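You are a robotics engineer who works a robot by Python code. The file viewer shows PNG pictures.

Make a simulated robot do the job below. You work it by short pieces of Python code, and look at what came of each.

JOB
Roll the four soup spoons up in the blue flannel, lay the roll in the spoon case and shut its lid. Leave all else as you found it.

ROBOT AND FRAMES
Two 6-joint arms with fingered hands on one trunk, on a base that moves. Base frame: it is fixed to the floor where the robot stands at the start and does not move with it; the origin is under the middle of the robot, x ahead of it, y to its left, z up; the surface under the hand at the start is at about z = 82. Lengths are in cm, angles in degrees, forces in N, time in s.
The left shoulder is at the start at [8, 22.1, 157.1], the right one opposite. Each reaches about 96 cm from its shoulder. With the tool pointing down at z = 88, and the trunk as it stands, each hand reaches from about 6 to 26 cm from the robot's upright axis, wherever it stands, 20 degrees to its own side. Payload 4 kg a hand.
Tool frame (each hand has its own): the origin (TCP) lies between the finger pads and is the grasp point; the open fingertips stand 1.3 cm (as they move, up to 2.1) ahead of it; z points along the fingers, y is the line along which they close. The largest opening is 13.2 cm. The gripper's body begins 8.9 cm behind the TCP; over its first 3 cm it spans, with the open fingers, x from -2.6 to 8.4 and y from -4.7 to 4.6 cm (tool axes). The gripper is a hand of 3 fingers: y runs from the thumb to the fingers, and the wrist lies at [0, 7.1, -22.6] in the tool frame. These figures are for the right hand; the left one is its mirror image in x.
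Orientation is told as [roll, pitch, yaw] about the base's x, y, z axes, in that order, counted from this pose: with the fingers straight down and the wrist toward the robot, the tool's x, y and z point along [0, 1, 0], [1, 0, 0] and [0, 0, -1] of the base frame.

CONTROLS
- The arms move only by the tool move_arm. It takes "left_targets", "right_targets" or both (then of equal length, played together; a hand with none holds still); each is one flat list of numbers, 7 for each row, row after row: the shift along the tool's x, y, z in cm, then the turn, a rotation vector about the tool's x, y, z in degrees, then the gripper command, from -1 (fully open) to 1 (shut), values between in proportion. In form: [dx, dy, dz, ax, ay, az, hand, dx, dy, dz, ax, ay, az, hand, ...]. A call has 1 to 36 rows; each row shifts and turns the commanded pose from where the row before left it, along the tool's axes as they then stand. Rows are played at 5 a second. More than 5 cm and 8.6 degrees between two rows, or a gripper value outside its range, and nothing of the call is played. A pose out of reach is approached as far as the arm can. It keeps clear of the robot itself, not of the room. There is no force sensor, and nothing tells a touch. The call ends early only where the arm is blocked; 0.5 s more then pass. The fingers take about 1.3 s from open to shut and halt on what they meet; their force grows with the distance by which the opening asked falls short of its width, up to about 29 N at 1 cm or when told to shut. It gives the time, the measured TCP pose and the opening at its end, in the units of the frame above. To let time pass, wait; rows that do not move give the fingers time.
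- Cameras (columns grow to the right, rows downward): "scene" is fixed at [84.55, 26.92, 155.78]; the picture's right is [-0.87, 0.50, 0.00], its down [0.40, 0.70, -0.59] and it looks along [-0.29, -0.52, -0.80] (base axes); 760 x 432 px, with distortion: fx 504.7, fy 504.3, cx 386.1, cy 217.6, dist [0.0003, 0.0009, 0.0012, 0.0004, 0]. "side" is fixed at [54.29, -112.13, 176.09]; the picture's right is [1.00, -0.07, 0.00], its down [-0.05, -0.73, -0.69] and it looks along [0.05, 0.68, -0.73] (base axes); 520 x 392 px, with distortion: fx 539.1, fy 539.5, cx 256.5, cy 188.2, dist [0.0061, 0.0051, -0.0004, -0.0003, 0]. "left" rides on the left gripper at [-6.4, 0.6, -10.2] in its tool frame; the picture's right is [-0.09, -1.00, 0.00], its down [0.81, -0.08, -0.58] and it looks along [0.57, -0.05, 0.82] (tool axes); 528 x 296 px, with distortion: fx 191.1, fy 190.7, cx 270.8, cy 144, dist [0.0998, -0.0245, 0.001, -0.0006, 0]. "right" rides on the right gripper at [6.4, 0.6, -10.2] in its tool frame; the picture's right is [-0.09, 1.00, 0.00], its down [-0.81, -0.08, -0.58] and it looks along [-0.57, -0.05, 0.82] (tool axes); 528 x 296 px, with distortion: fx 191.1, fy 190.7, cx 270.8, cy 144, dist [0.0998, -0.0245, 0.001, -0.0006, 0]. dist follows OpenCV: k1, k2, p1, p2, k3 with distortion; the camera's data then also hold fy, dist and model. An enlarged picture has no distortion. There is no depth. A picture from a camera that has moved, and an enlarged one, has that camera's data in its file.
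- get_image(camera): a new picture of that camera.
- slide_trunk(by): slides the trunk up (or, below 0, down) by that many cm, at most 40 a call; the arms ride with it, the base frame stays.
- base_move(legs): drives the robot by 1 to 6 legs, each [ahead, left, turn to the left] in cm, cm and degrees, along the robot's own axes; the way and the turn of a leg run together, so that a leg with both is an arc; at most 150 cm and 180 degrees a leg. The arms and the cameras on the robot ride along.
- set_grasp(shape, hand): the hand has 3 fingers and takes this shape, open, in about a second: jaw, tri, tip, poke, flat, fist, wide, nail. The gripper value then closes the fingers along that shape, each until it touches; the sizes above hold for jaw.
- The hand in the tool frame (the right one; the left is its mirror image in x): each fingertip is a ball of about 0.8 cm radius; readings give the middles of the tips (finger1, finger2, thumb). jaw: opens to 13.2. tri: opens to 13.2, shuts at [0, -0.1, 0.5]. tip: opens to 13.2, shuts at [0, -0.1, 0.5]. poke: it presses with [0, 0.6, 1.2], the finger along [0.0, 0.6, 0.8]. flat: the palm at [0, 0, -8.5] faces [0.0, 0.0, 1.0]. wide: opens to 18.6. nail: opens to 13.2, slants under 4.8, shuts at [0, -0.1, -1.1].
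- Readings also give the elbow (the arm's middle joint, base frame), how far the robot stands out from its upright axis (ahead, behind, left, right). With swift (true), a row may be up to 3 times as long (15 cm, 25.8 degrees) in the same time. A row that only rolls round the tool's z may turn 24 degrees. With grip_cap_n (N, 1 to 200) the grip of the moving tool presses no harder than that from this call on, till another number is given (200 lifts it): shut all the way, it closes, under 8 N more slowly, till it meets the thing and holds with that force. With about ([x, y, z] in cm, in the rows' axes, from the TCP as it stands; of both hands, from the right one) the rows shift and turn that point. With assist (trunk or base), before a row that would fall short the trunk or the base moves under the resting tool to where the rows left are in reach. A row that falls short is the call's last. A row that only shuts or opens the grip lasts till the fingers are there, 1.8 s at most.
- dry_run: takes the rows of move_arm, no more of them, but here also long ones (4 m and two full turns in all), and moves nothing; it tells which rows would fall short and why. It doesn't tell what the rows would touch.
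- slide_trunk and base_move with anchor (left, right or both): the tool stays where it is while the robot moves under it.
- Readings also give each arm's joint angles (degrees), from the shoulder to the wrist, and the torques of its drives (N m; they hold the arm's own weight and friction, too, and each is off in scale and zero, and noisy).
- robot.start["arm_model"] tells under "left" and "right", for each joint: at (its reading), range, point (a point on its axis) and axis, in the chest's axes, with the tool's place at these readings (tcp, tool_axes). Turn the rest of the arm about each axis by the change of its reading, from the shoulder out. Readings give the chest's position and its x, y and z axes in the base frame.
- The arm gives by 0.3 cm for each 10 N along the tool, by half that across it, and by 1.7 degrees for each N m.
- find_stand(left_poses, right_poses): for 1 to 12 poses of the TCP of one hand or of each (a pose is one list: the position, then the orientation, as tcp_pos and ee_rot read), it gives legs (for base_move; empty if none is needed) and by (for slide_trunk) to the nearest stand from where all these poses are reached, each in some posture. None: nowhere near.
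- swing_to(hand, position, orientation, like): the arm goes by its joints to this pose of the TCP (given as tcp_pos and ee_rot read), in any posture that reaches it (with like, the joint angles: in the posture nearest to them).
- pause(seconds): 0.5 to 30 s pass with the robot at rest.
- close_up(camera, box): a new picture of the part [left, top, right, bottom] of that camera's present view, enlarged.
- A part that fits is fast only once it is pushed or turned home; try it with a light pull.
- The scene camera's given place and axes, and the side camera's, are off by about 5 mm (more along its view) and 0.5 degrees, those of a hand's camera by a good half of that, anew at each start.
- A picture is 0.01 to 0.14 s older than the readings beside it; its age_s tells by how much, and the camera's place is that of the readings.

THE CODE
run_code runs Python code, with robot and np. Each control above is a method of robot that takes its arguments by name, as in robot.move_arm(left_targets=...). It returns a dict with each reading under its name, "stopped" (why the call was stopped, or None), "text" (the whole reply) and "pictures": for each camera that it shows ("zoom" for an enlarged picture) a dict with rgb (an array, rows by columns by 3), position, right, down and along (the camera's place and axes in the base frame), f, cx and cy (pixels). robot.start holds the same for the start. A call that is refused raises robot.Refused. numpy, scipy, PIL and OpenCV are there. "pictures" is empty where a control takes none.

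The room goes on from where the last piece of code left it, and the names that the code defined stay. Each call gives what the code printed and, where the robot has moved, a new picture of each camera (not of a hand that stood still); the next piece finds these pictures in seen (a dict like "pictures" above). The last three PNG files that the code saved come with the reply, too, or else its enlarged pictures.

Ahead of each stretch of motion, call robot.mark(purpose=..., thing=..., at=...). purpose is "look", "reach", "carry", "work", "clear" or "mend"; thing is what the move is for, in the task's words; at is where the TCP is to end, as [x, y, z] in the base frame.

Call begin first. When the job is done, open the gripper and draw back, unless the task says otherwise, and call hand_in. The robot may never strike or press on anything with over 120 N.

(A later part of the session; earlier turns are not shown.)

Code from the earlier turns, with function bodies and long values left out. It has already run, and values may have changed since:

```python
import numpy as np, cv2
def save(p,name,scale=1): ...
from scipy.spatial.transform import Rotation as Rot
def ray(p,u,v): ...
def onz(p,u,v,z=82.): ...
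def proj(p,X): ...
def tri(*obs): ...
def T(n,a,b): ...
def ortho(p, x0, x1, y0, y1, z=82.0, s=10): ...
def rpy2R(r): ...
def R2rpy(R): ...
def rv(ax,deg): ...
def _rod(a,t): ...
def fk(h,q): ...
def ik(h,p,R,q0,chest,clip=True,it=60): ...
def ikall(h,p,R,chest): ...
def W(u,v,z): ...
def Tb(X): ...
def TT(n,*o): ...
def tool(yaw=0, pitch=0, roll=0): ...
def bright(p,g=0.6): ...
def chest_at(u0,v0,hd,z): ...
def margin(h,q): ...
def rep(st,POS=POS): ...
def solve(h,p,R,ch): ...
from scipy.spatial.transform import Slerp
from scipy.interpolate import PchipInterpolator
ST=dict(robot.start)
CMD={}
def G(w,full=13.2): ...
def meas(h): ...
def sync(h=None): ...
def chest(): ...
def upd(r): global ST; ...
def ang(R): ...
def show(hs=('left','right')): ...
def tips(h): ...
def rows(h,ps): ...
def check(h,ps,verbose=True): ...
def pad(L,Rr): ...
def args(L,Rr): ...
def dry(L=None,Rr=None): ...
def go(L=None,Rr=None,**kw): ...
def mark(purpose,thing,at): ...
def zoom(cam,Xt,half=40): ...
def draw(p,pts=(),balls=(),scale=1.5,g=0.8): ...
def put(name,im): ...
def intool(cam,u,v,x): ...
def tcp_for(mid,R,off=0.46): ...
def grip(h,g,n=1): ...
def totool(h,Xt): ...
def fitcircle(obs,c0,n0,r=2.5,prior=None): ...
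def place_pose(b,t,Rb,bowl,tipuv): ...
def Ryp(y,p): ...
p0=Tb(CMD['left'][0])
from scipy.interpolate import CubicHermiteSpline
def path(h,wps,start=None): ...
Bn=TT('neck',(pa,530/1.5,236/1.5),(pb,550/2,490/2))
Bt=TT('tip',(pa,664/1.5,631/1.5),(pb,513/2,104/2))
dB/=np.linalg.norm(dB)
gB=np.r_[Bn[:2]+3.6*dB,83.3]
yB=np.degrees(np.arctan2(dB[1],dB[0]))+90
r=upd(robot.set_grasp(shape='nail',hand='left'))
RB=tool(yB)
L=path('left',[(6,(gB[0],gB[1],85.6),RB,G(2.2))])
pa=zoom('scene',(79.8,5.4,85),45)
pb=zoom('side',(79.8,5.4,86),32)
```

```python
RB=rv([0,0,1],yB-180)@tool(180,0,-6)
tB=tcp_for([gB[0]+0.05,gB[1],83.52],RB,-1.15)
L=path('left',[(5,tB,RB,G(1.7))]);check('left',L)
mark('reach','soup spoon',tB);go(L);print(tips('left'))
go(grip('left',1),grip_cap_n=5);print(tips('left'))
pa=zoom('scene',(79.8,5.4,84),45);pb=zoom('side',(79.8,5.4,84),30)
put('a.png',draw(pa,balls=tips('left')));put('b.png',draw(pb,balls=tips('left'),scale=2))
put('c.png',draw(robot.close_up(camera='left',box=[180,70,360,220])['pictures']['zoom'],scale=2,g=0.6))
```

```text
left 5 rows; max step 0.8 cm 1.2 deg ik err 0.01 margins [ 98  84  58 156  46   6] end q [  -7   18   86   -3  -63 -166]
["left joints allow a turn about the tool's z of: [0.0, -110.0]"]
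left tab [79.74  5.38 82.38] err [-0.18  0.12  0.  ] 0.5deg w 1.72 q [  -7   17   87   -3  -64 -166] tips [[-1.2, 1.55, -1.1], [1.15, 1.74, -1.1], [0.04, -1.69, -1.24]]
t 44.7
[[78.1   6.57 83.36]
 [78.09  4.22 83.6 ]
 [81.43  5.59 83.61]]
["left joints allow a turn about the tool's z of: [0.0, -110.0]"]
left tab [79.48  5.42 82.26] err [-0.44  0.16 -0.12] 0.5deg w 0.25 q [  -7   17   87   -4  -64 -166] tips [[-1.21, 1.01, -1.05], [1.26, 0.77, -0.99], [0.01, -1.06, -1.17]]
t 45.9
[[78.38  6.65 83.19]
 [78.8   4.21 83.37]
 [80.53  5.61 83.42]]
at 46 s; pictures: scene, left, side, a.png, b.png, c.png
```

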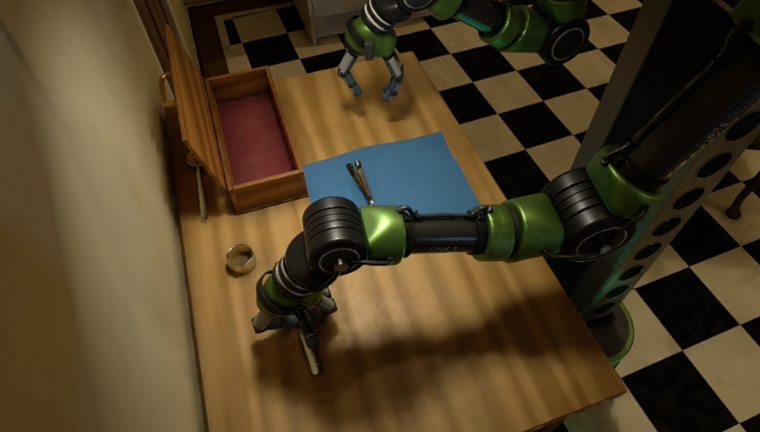

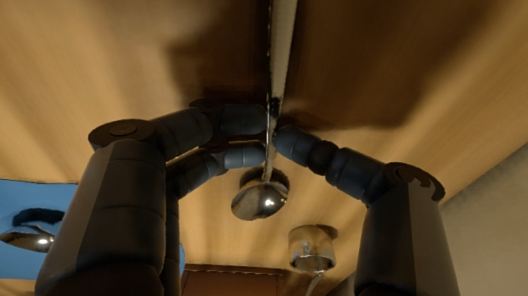

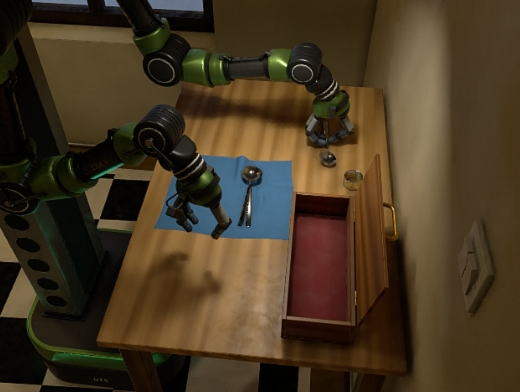

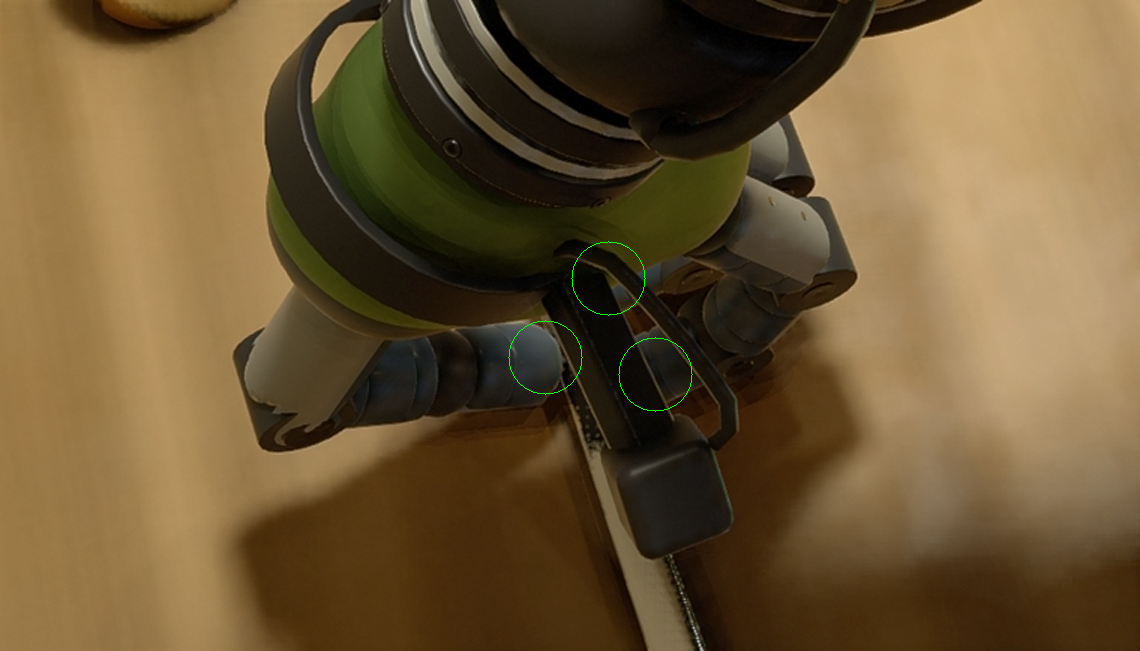

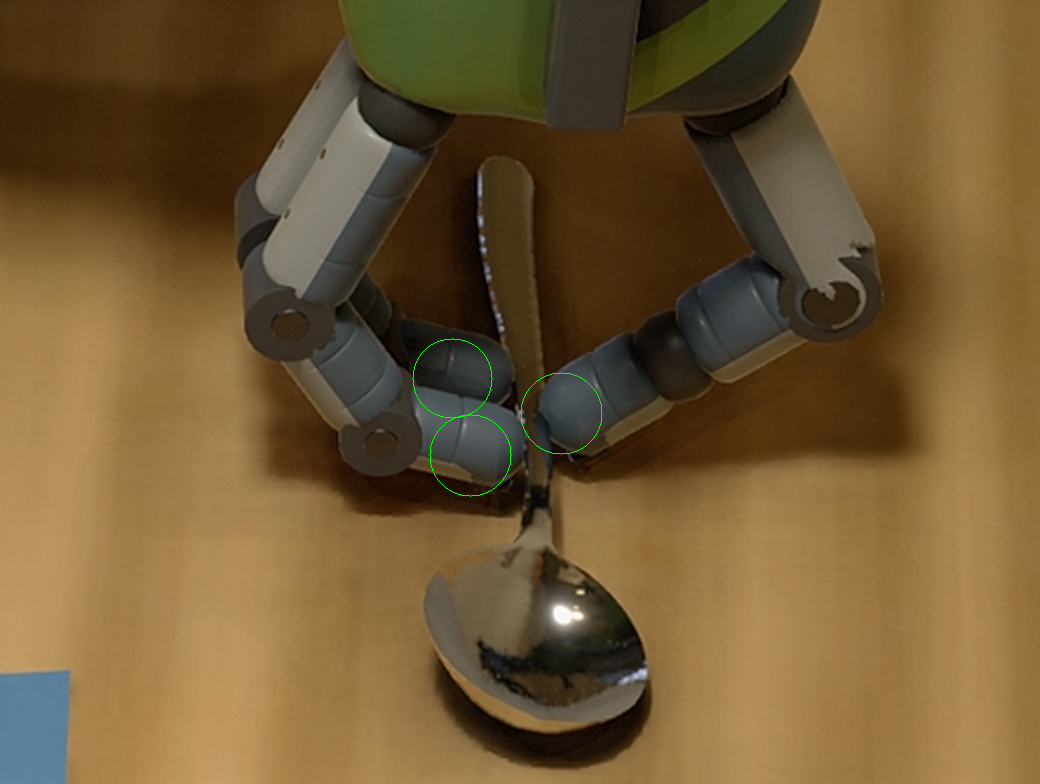

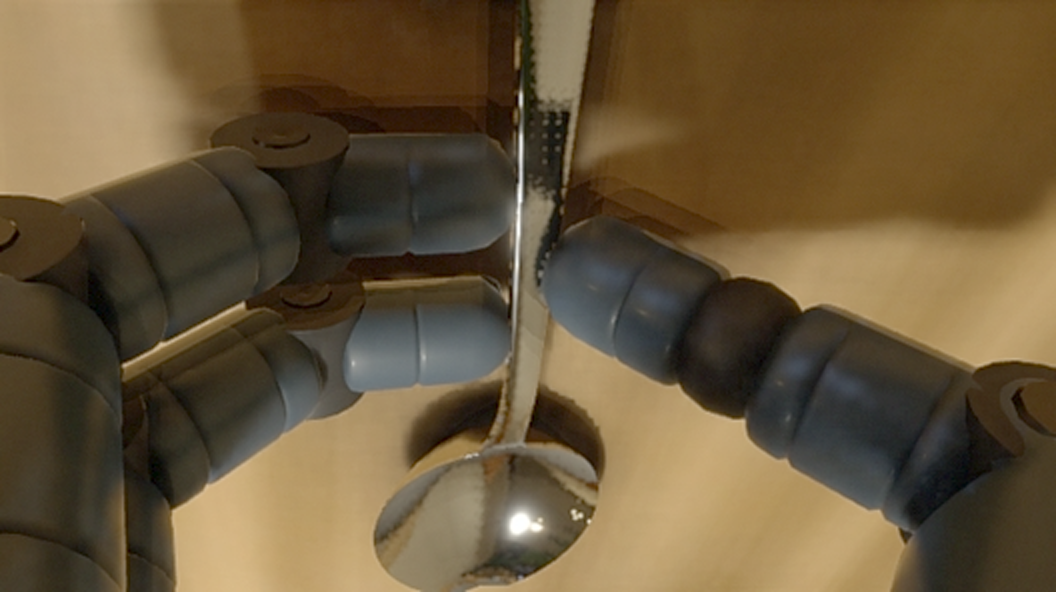

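```python
def blend(h,k=0.4):
    p,R,g=CMD[h];pm,Rm=meas(h)
    CMD[h]=(p+k*(pm-p),R@Rot.from_rotvec(k*Rot.from_matrix(R.T@Rm).as_rotvec()).as_matrix(),g)
blend('left');p0=Tb(CMD['left'][0])
L=path('left',[(4,p0+[0,-0.2,3.2],None,None)])
mark('carry','soup spoon',(62,-15.2,85));go(L)
pa=zoom('scene',(79.8,5.4,86),62);pb=zoom('side',(79.8,5.4,86),32)
put('a.png',draw(pa,balls=tips('left')));put('b.png',draw(pb,balls=tips('left'),scale=2))
hz=robot.close_up(camera='left',box=[180,70,360,220])['pictures']['zoom'];put('c.png',draw(hz,scale=2,g=0.6))
```

```text
["left joints allow a turn about the tool's z of: [0.0, -100.0]"]
left tab [79.82  5.13 85.43] err [ 0.08  0.   -0.1 ] 0.3deg w 0.25 q [  -8   18   91   -4  -69 -166] tips [[-1.21, 1.01, -1.05], [1.16, 0.88, -0.98], [0.01, -1.06, -1.17]]
t 47.2
at 47 s; pictures: scene, left, side, a.png, b.png, c.png
```

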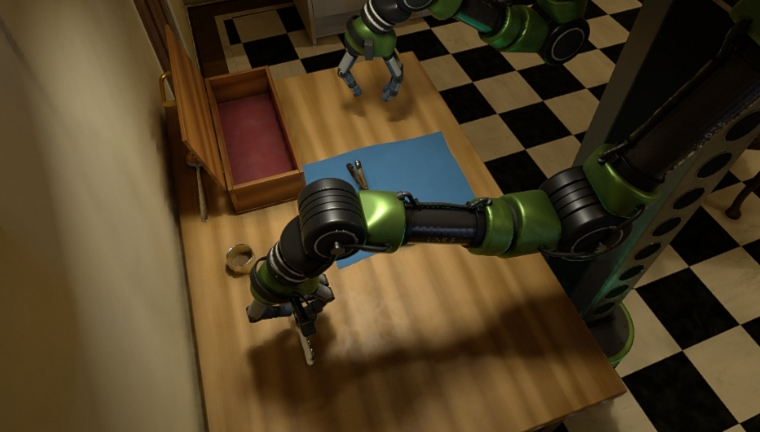

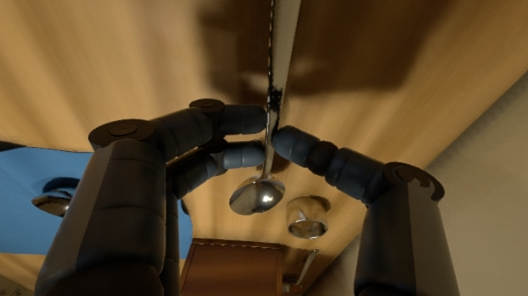

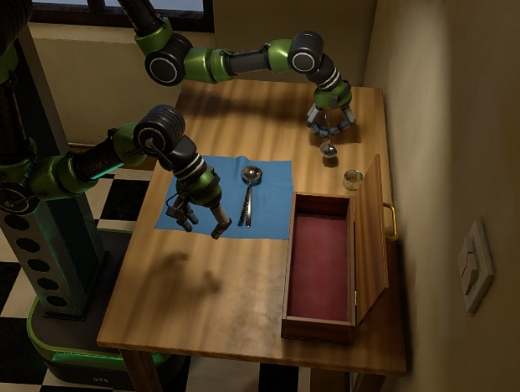

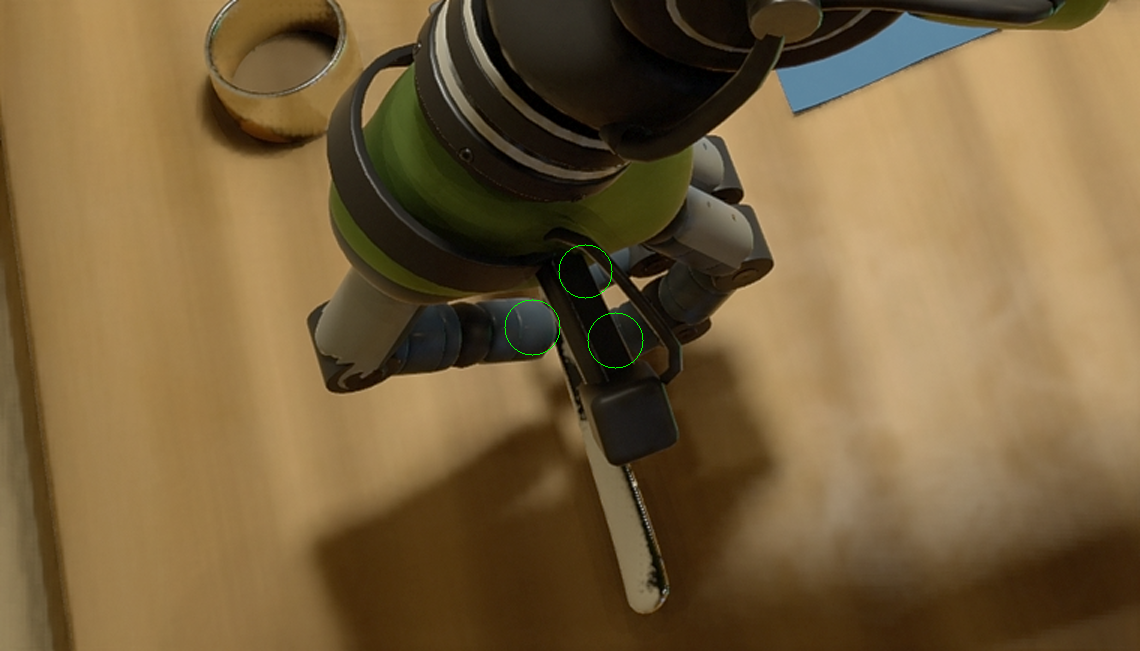

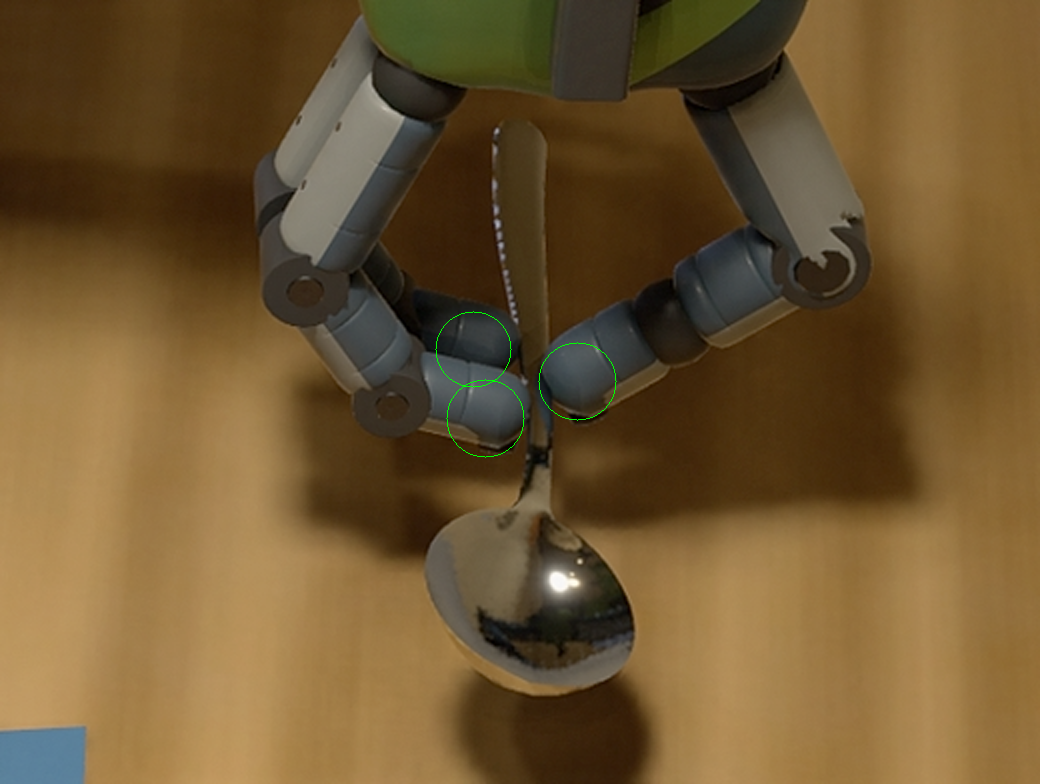

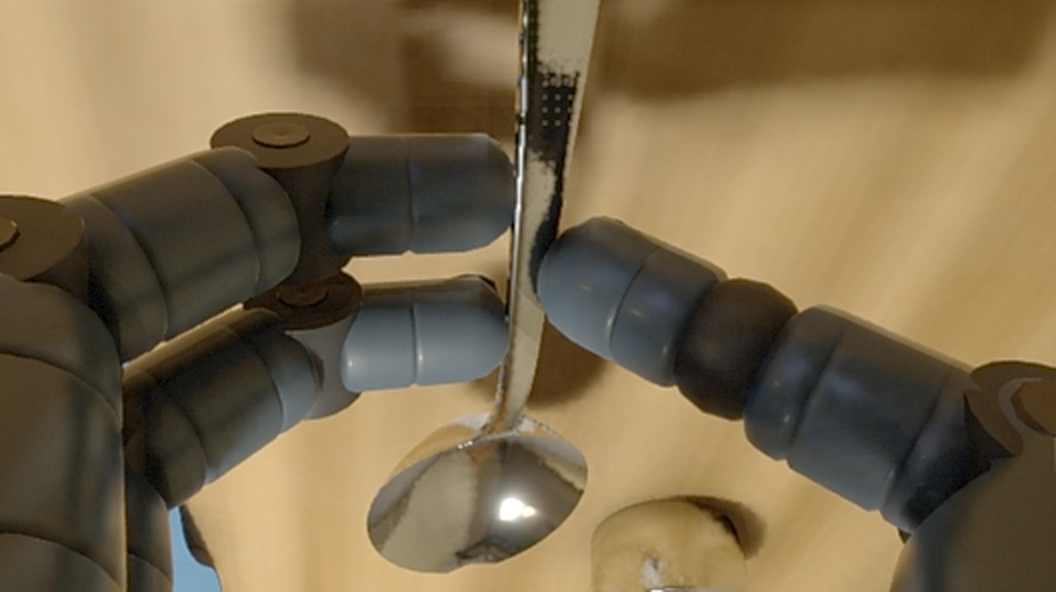

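```python
t_=TT('tip',(pa,648/1.5,612/1.5),(pb,518/2,122/2));n_=TT('neck',(pb,533/2,508/2),(hz,503/2,432/2))
o,r_=ray(pb,530/2,600/2)
for z in (85.5,86,86.5): X=Tb(o+r_*(z-o[2])/r_[2]);print(X,np.linalg.norm(X-t_))
c_=min([Tb(o+r_*(z-o[2])/r_[2]) for z in np.arange(84,88,0.05)],key=lambda X:abs(np.linalg.norm(X-t_)-15.5));print(c_)
bB=totool('left',c_);tipB=totool('left',t_);print(bB,tipB)
for ro in (0,2):
    pB,RpB,a=place_pose(bB,tipB,tool(180,-15,ro),(62.05,-21.5,84.5),(62.6,-5.8));print(pB,a,pB+Tb(RpB@tipB),[pB+Tb(RpB@np.array(t)) for t in ST['left_fingertips']])
```

```text
tip base [80.91 -0.54 86.08] table [79.63 14.35 86.08] [0.16, 0.16]
neck base [ 78.93 -13.09  86.21] table [79.99  1.66 86.21] [0.11, 0.11]
[80.17 -0.32 85.5 ] 14.692315794427776
[80.13 -0.87 86.  ] 15.230980310680934
[80.1  -1.42 86.5 ] 15.7864464431574
[80.11 -1.15 86.25]
[ 6.33  0.17 -0.19] [-9.1  -0.48 -1.56]
[ 62.37 -15.17  84.36] -0.9888505705371244 [62.59 -6.08 86.  ] [array([ 61.14, -13.94,  85.11]), array([ 61.25, -16.31,  85.08]), array([ 63.09, -15.2 ,  85.76])]
[ 62.37 -15.17  84.58] -0.9847741448186582 [62.59 -6.14 86.53] [array([ 61.14, -13.97,  85.37]), array([ 61.25, -16.34,  85.26]), array([ 63.09, -15.24,  85.98])]
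at 47 s; pictures: none, as the robot has not moved
```

```python
pB,RpB,a=place_pose(bB,tipB,tool(180,-15,-2),(62.05,-21.5,84.55),(62.6,-5.8))
p0=Tb(CMD['left'][0])
L=path('left',[(5,(71,-5,87.6),rv([0,0,1],1)@tool(180,-8,-4),None),(5,pB+[0,0,1.9],RpB,None),(2,pB+[0,0,0.3],RpB,None)])
check('left',L);r=robot.dry_run(**args(L,None));print(r['text'])
if 'fall short' not in r['text']:
    go(L)
    pb=zoom('side',(62,-15,84),45)
    put('b.png',draw(pb,scale=2,g=0.7,balls=tips('left')))
    hl=robot.get_image(camera='left')['pictures']['left'];hr=robot.get_image(camera='right')['pictures']['right']
    put('c.png',np.vstack([draw(hl,scale=2,g=0.6),draw(hr,scale=2,g=0.6)]))
    pa=zoom('scene',(62,-15,84),50);put('a.png',draw(pa,balls=tips('left')))
```

```text
left 12 rows; max step 3.5 cm 1.7 deg ik err 0.01 margins [ 60  66  36 125  44   7] end q [ -47    0  107  -39  -68 -131]
every row is in reach
left fingertips at the last pose, as now bent (base frame): [[57.5, -25.1, 85.1], [57.1, -27.4, 85.2], [59.2, -26.6, 85.9]]
["left joints allow a turn about the tool's z of: [30.0, -70.0]"]
left tab [ 62.34 -15.22  84.47] err [-0.03 -0.04 -0.02] 0.3deg w 0.0 q [ -47    0  108  -38  -68 -131] tips [[-1.18, 0.39, -1.2], [1.16, 0.42, -1.16], [-0.02, -0.46, -1.31]]
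t 50.3
at 50 s; pictures: scene, left, side, b.png, c.png, a.png
```

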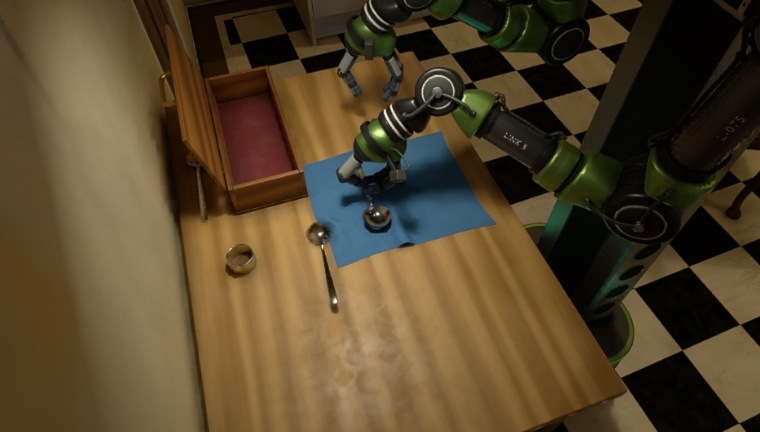

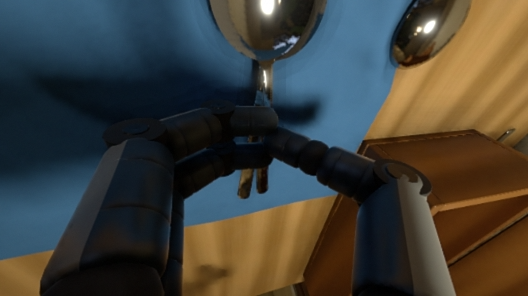

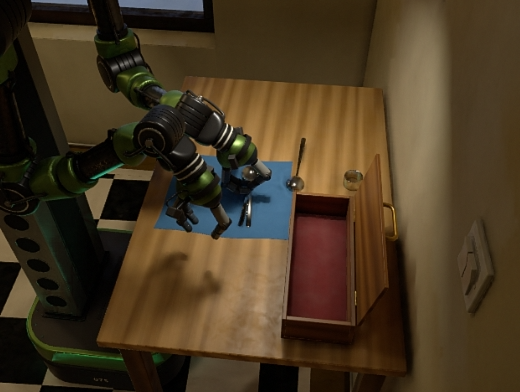

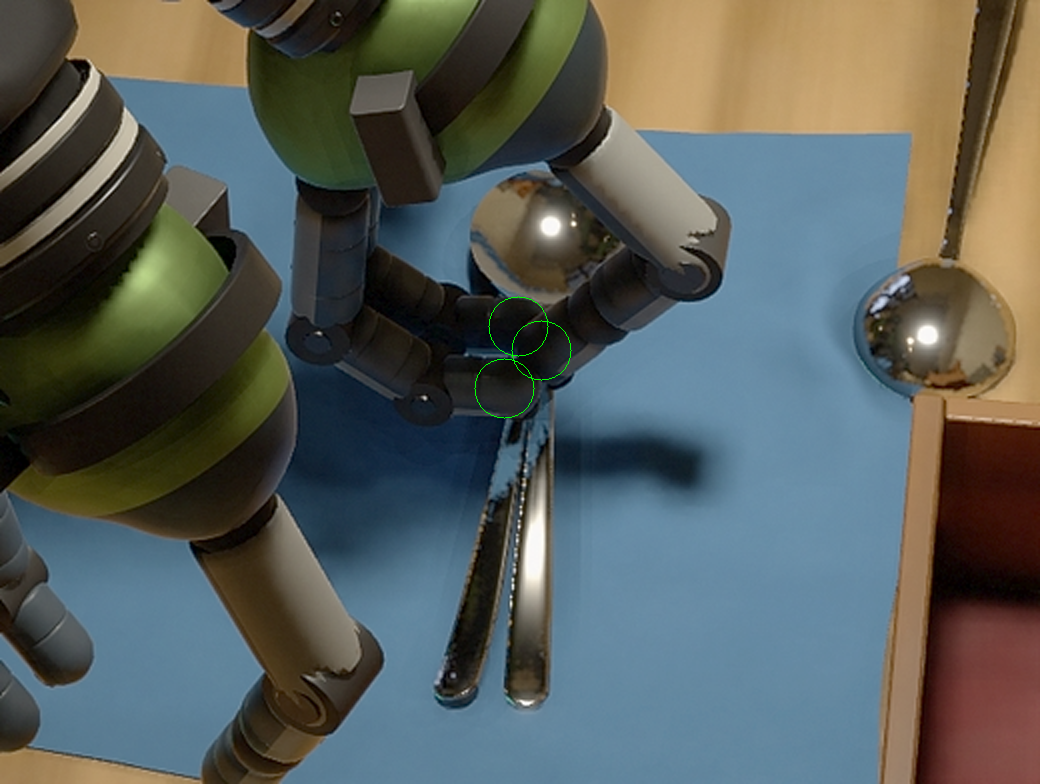

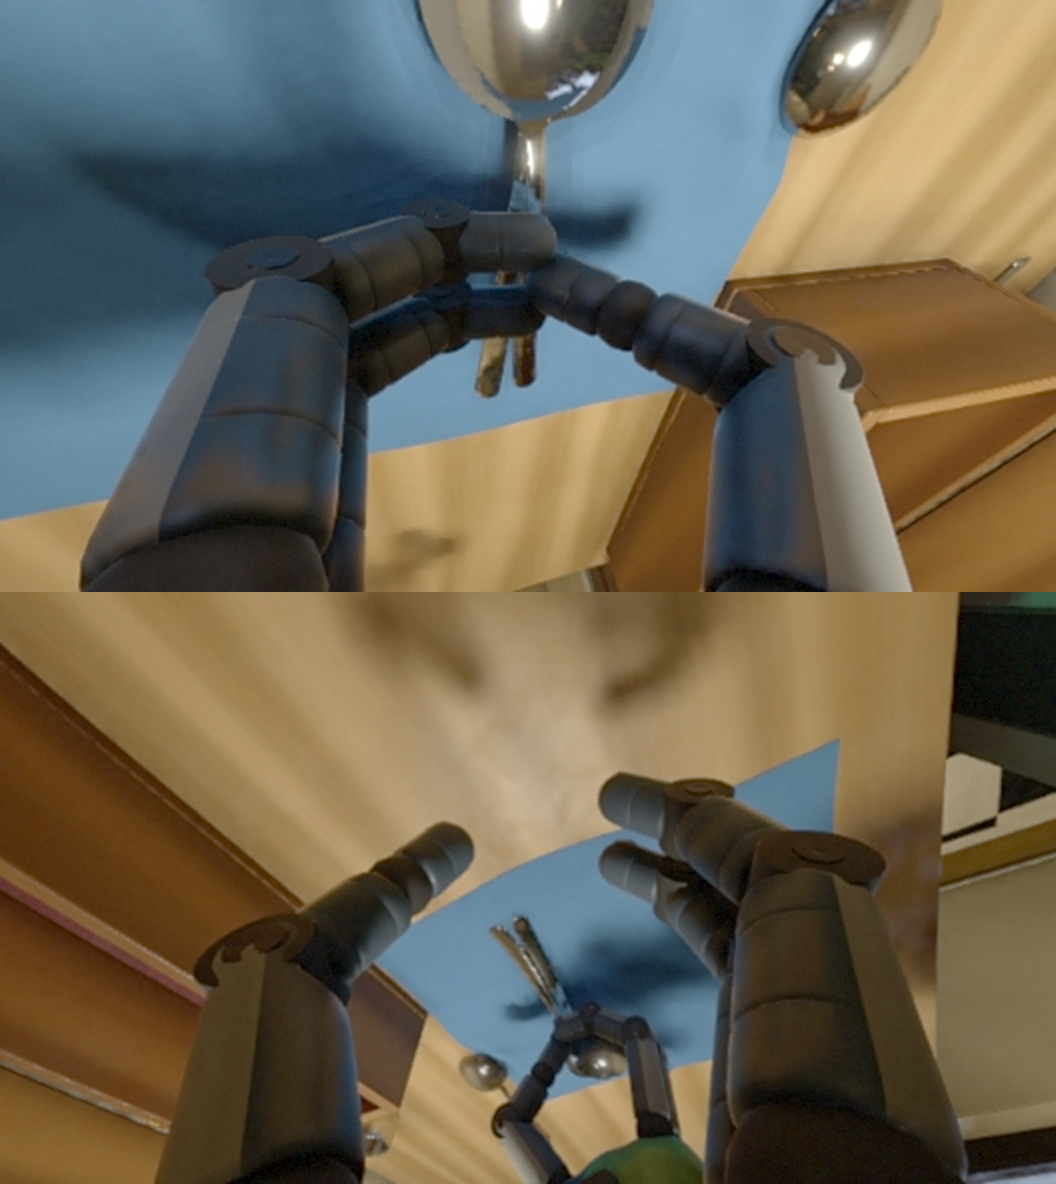

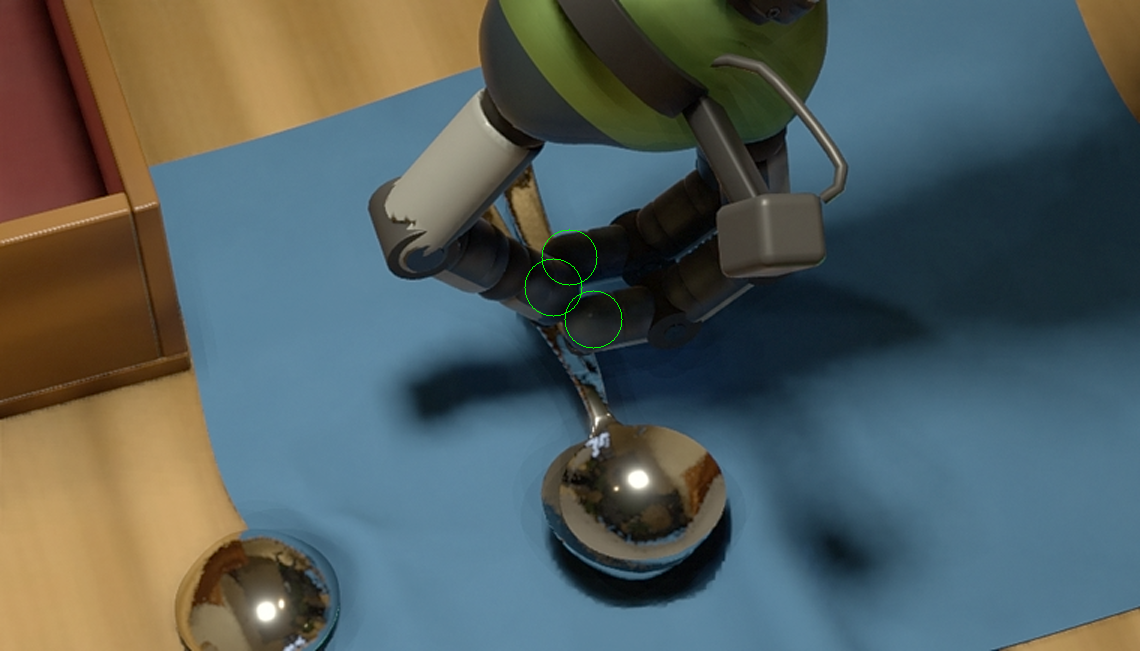

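```python
pa=zoom('scene',(73,-2,83),58);pb=zoom('side',(73,-2,83),34)
put('a.png',draw(pa,g=0.7));put('b.png',draw(pb,scale=2,g=0.7))
hz=robot.close_up(camera='right',box=[200,205,290,275])['pictures']['zoom'];put('c.png',draw(hz,scale=2,g=0.6))
```

```text
at 50 s; pictures: a.png, b.png, c.png
```

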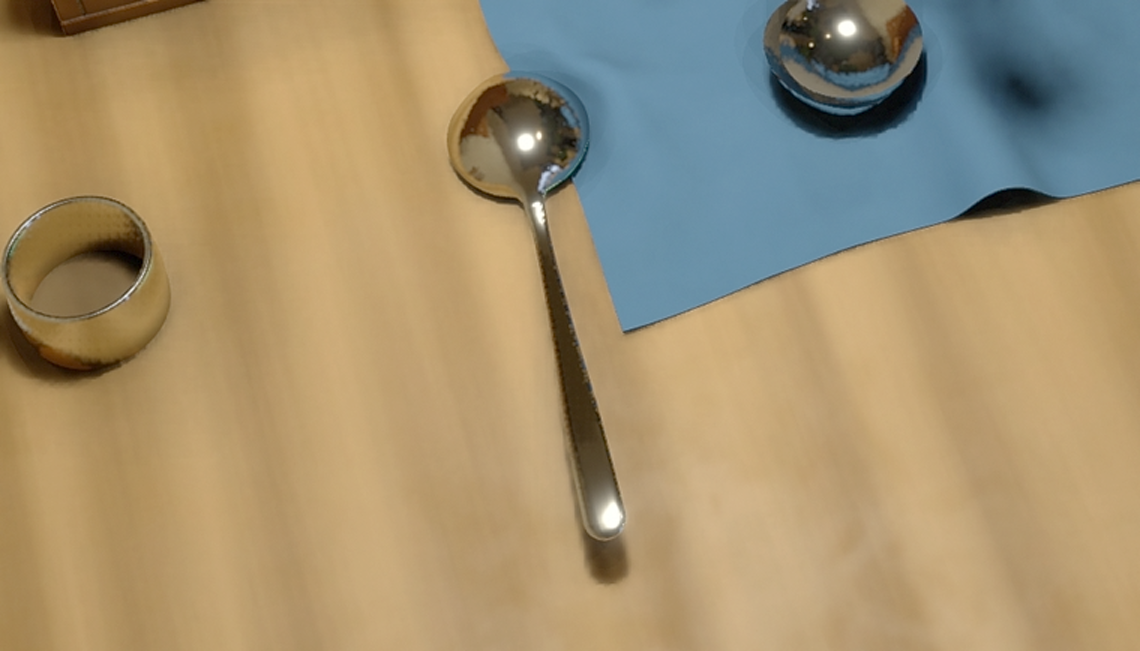

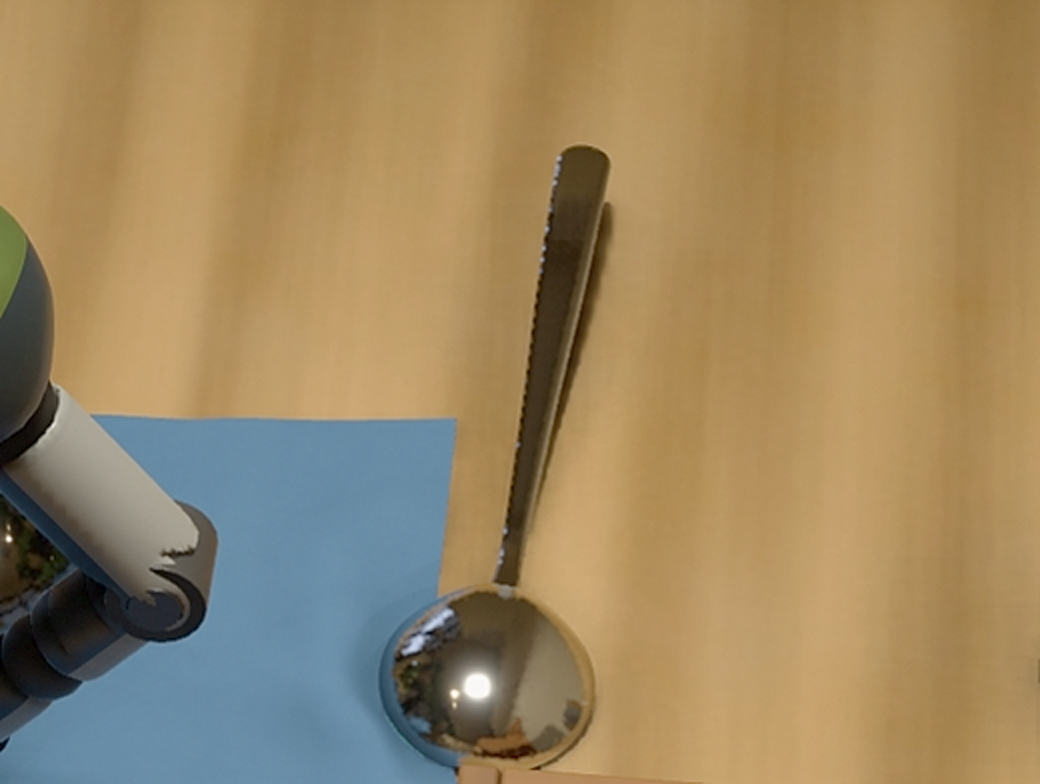

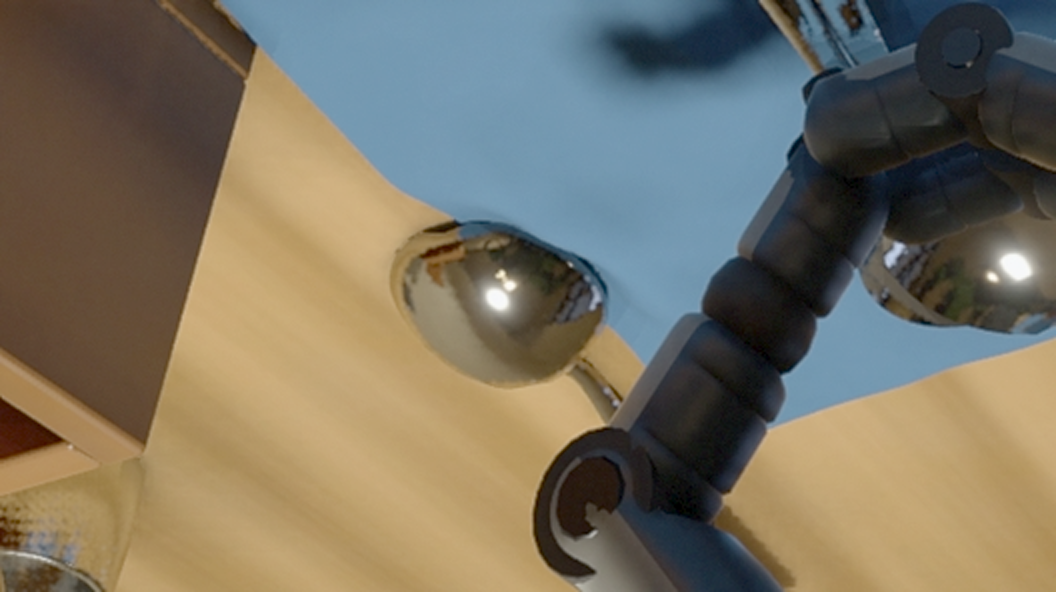

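```python
Bt=TT('tip',(pa,605/1.5,539/1.5),(pb,584/2,146/2));Bn=TT('neck',(pa,535/1.5,200/1.5),(pb,506/2,587/2))
# centre line of the handle: for each point seen in the scene picture find the height at which it falls on the side picture's centre line
sl=np.array([(506,585),(516,530),(530,450),(543,380),(557,310),(571,240),(582,175),(584,146)])/2
for q in [(541,235),(552,290),(566,350),(580,410),(595,475),(602,515)]:
    o,r_=ray(pa,q[0]/1.5,q[1]/1.5);best=[]
    for z in np.arange(81.5,86,0.05):
        X=o+r_*(z-o[2])/r_[2];u,v=proj(pb,X)[0];best.append((abs(u-np.interp(v,sl[::-1,1],sl[::-1,0])),Tb(X)))
    print(min(best,key=lambda t:t[0])[1])
ch=chest()
for n,p,R in [('pick',(73.2,3.3,84),rv([0,0,1],-3)@tool(180,-35,10)),('put',(62.5,-9.8,86.5),tool(180,55,0)),('put',(62.5,-9.8,86.5),tool(190,55,0)),('putD',(62.5,-15,86.5),tool(170,-60,0)),('putD',(62.5,-15,86.5),tool(180,-60,0))]:
    q,e=solve('left',W(*p),R,ch);print(n,np.round(q),e)
```

```text
tip base [73.65 -8.3  83.91] table [73.92  5.39 83.91] [0.12, 0.12]
neck base [ 70.34 -20.53  82.5 ] table [72.92 -7.24 82.5 ] [0.04, 0.04]
[73.03 -5.96 82.45]
[73.34 -2.87 84.15]
[73.48 -0.8  84.05]
[73.61  1.17 83.9 ]
[73.81  3.73 84.6 ]
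[73.91  4.58 83.8 ]
pick [ -21.   -9.  106.  -42.  -30. -147.] 0.0034960638133941235
put [ -23.   33.   63.    6. -109. -155.] 0.00012249864301377283
put [ -25.   34.   61.    1. -111. -148.] 0.00016890510630138684
putD [ -60.  -10.   96. -104.  -55.  -88.] 0.002324142759232553
putD [ -61.   -8.   95. -103.  -63.  -81.] 0.0026972788590846576
at 50 s; pictures: none, as the robot has not moved
```

```python
blend('left');p0=Tb(CMD['left'][0])
dB=(Bt-Bn)[:2];dB/=np.linalg.norm(dB);hB=np.r_[Bn[:2]+9.3*dB,83.7];yB=np.degrees(np.arctan2(dB[1],dB[0]))-90
RB=rv([0,0,1],yB)@tool(180,-35,9)
def byfinger(F,R,w): return np.array(F,float)-Tb(R@np.array([0,w/2+0.8,0.5]))
nrm=np.array([dB[1],-dB[0],0])
F0=hB-2.0*nrm;F0[2]=83.12;F1=hB-0.72*nrm;F1[2]=83.2
L=path('left',[(2,p0+[0.8,1.2,3.0],None,G(1.5)),(6,byfinger(F0,RB,2.6)+[-1,0,5.5],RB,G(8))])
check('left',L)
mark('mend','soup spoon',hB);go(L)
r=upd(robot.set_grasp(shape='jaw',hand='left'));CMD['left']=(*CMD['left'][:2],-1.);show(['left']);print(tips('left'))
```

```text
left 8 rows; max step 4.0 cm 3.9 deg ik err 0.00 margins [ 61  57  30 126  45  15] end q [ -23   -9  117  -33  -39 -157]
["left joints allow a turn about the tool's z of: [0.0, -120.0]"]
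left tab [72.01  1.77 90.3 ] err [-0.06 -0.05  0.09] 0.1deg w 8.03 q [ -23   -9  117  -33  -39 -157] tips [[-1.31, 4.81, 0.56], [1.21, 4.8, 0.51], [-0.01, -4.95, 0.36]]
t 52.6
left tab [72.04  1.79 90.32] err [-0.03 -0.03  0.11] 0.1deg w 13.04 q [ -23   -9  117  -33  -39 -157] tips [[-1.21, 7.26, 0.45], [1.16, 7.29, 0.52], [0.02, -7.41, 0.3]]
t 53.5
[[66.52  4.15 86.04]
 [66.35  1.83 85.59]
 [78.21  0.64 94.27]]
at 53 s; pictures: scene, left, side
```

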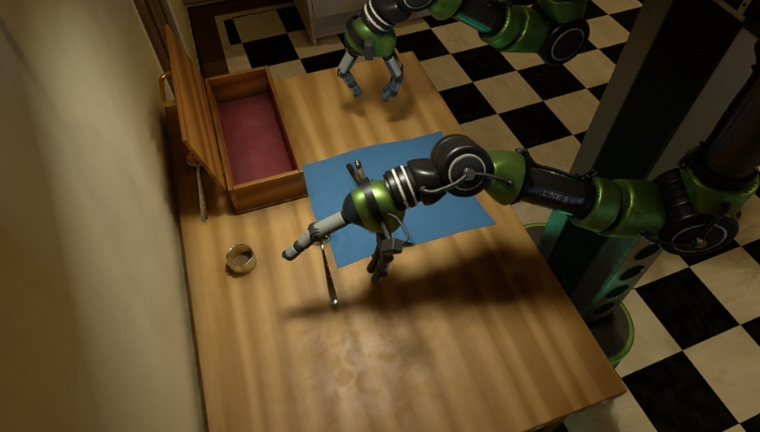

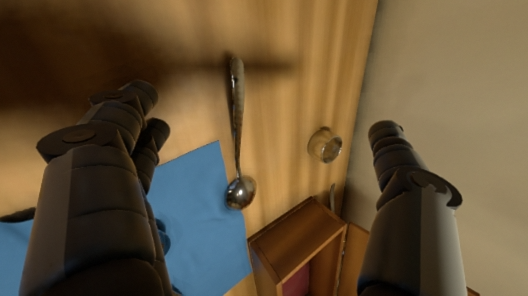

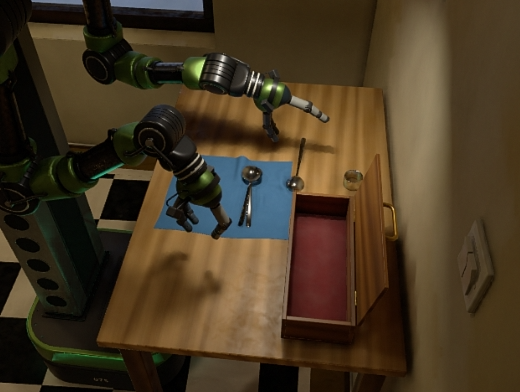

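```python
L=path('left',[(5,byfinger(F0,RB,2.6)+[-0.4,0,2.6],RB,G(2.6)),(4,byfinger(F0,RB,2.6),RB,G(2.6))])
mark('reach','soup spoon',hB);go(L,grip_cap_n=20);print(tips('left'))
pa=zoom('scene',(73,1,84),45);pb=zoom('side',(73,0,84),32)
put('a.png',draw(pa,balls=tips('left')));put('b.png',draw(pb,balls=tips('left'),scale=2))
hz=robot.close_up(camera='left',box=[160,40,380,220])['pictures']['zoom'];put('c.png',draw(hz,scale=2,g=0.6))
```

```text
["left joints allow a turn about the tool's z of: [10.0, -140.0]"]
left tab [73.15  1.71 84.72] err [ 0.08 -0.11  0.01] 0.1deg w 2.36 q [ -22   -9  108  -40  -31 -148] tips [[-1.26, 1.89, 0.52], [1.18, 1.84, 0.61], [-0.05, -1.95, 0.35]]
t 55.9
[[72.03  3.28 83.43]
 [71.93  0.88 83.  ]
 [74.94  1.48 85.55]]
at 56 s; pictures: scene, left, side, a.png, b.png, c.png
```

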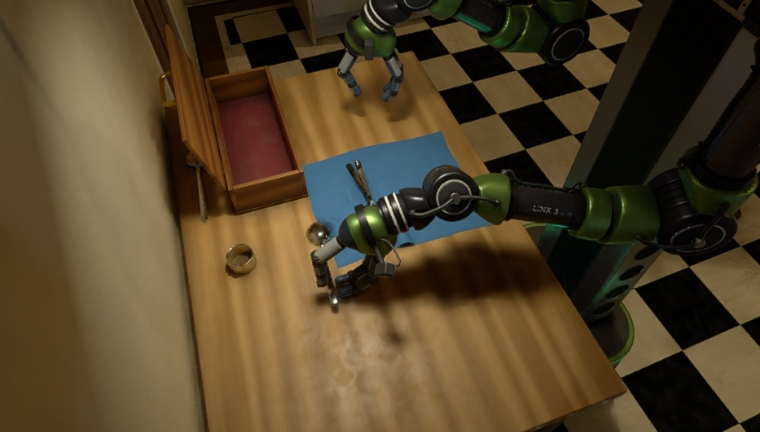

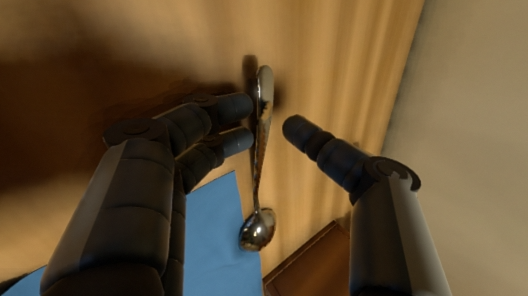

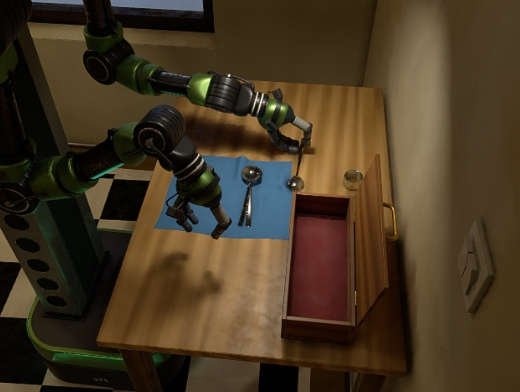

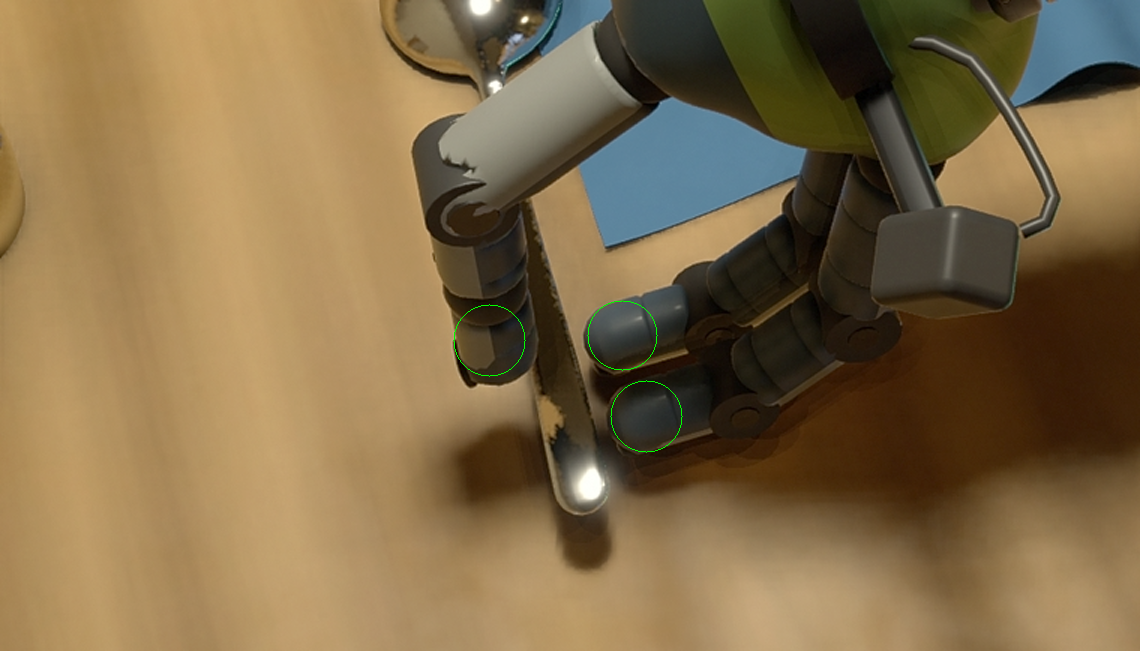

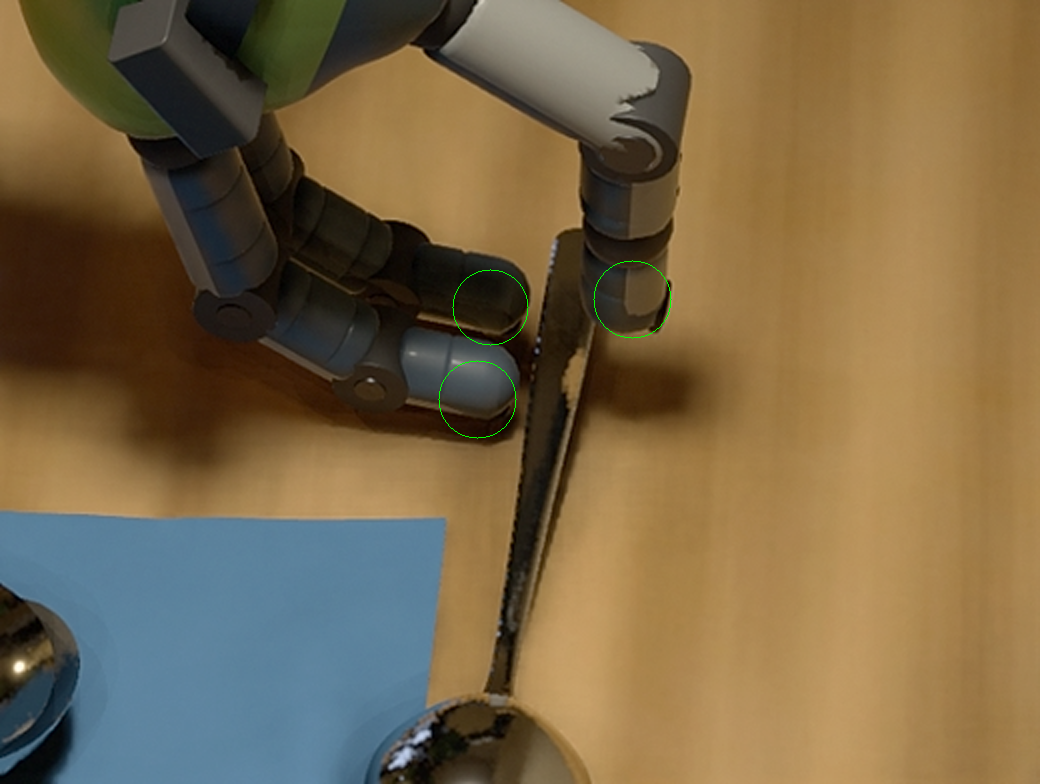

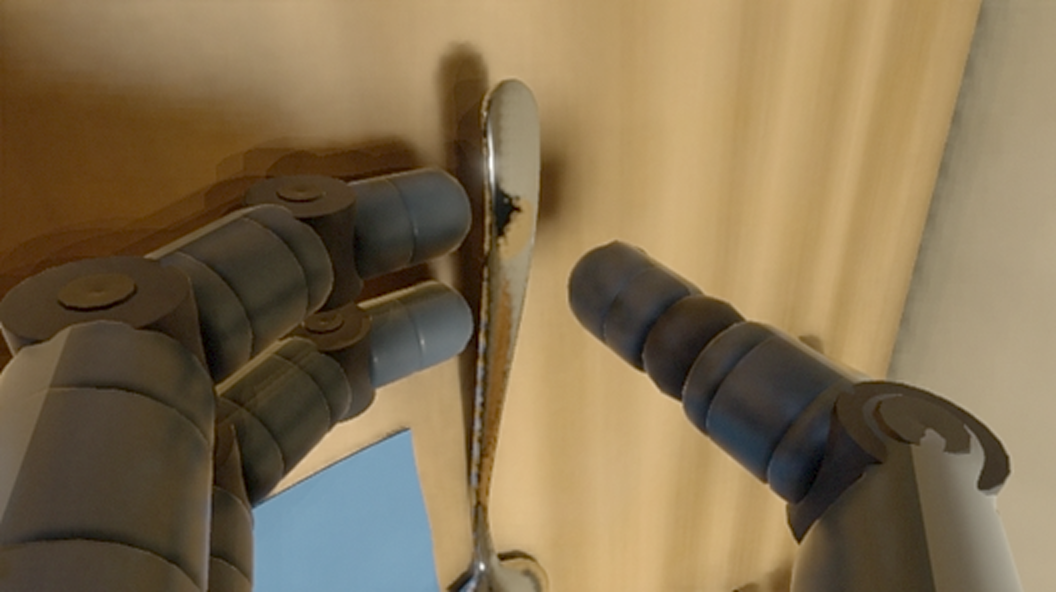

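```python
F1[2]=83.15
L=path('left',[(3,byfinger(F1,RB,0.3),RB,G(0.4)),(2,None,None,1.),(1,None,None,None)])
go(L,grip_cap_n=25);print(tips('left'))
pa=zoom('scene',(73,-1,84),55);pb=zoom('side',(73,-2,84),36)
put('a.png',draw(pa,balls=tips('left')));put('b.png',draw(pb,balls=tips('left'),scale=2))
hz=robot.close_up(camera='left',box=[160,60,380,270])['pictures']['zoom'];put('c.png',draw(hz,scale=2,g=0.6))
```

```text
["left joints allow a turn about the tool's z of: [10.0, -150.0]"]
left tab [73.45  1.98 84.16] err [0.03 0.09 0.07] 0.1deg w 0.0 q [ -22   -8  106  -42  -30 -147] tips [[-1.21, 0.36, 0.28], [1.26, 0.24, 0.42], [-0.02, -0.13, 0.14]]
t 57.9
[[73.41  3.26 83.92]
 [73.4   0.82 83.48]
 [73.64  2.   84.12]]
at 58 s; pictures: scene, left, side, a.png, b.png, c.png
```

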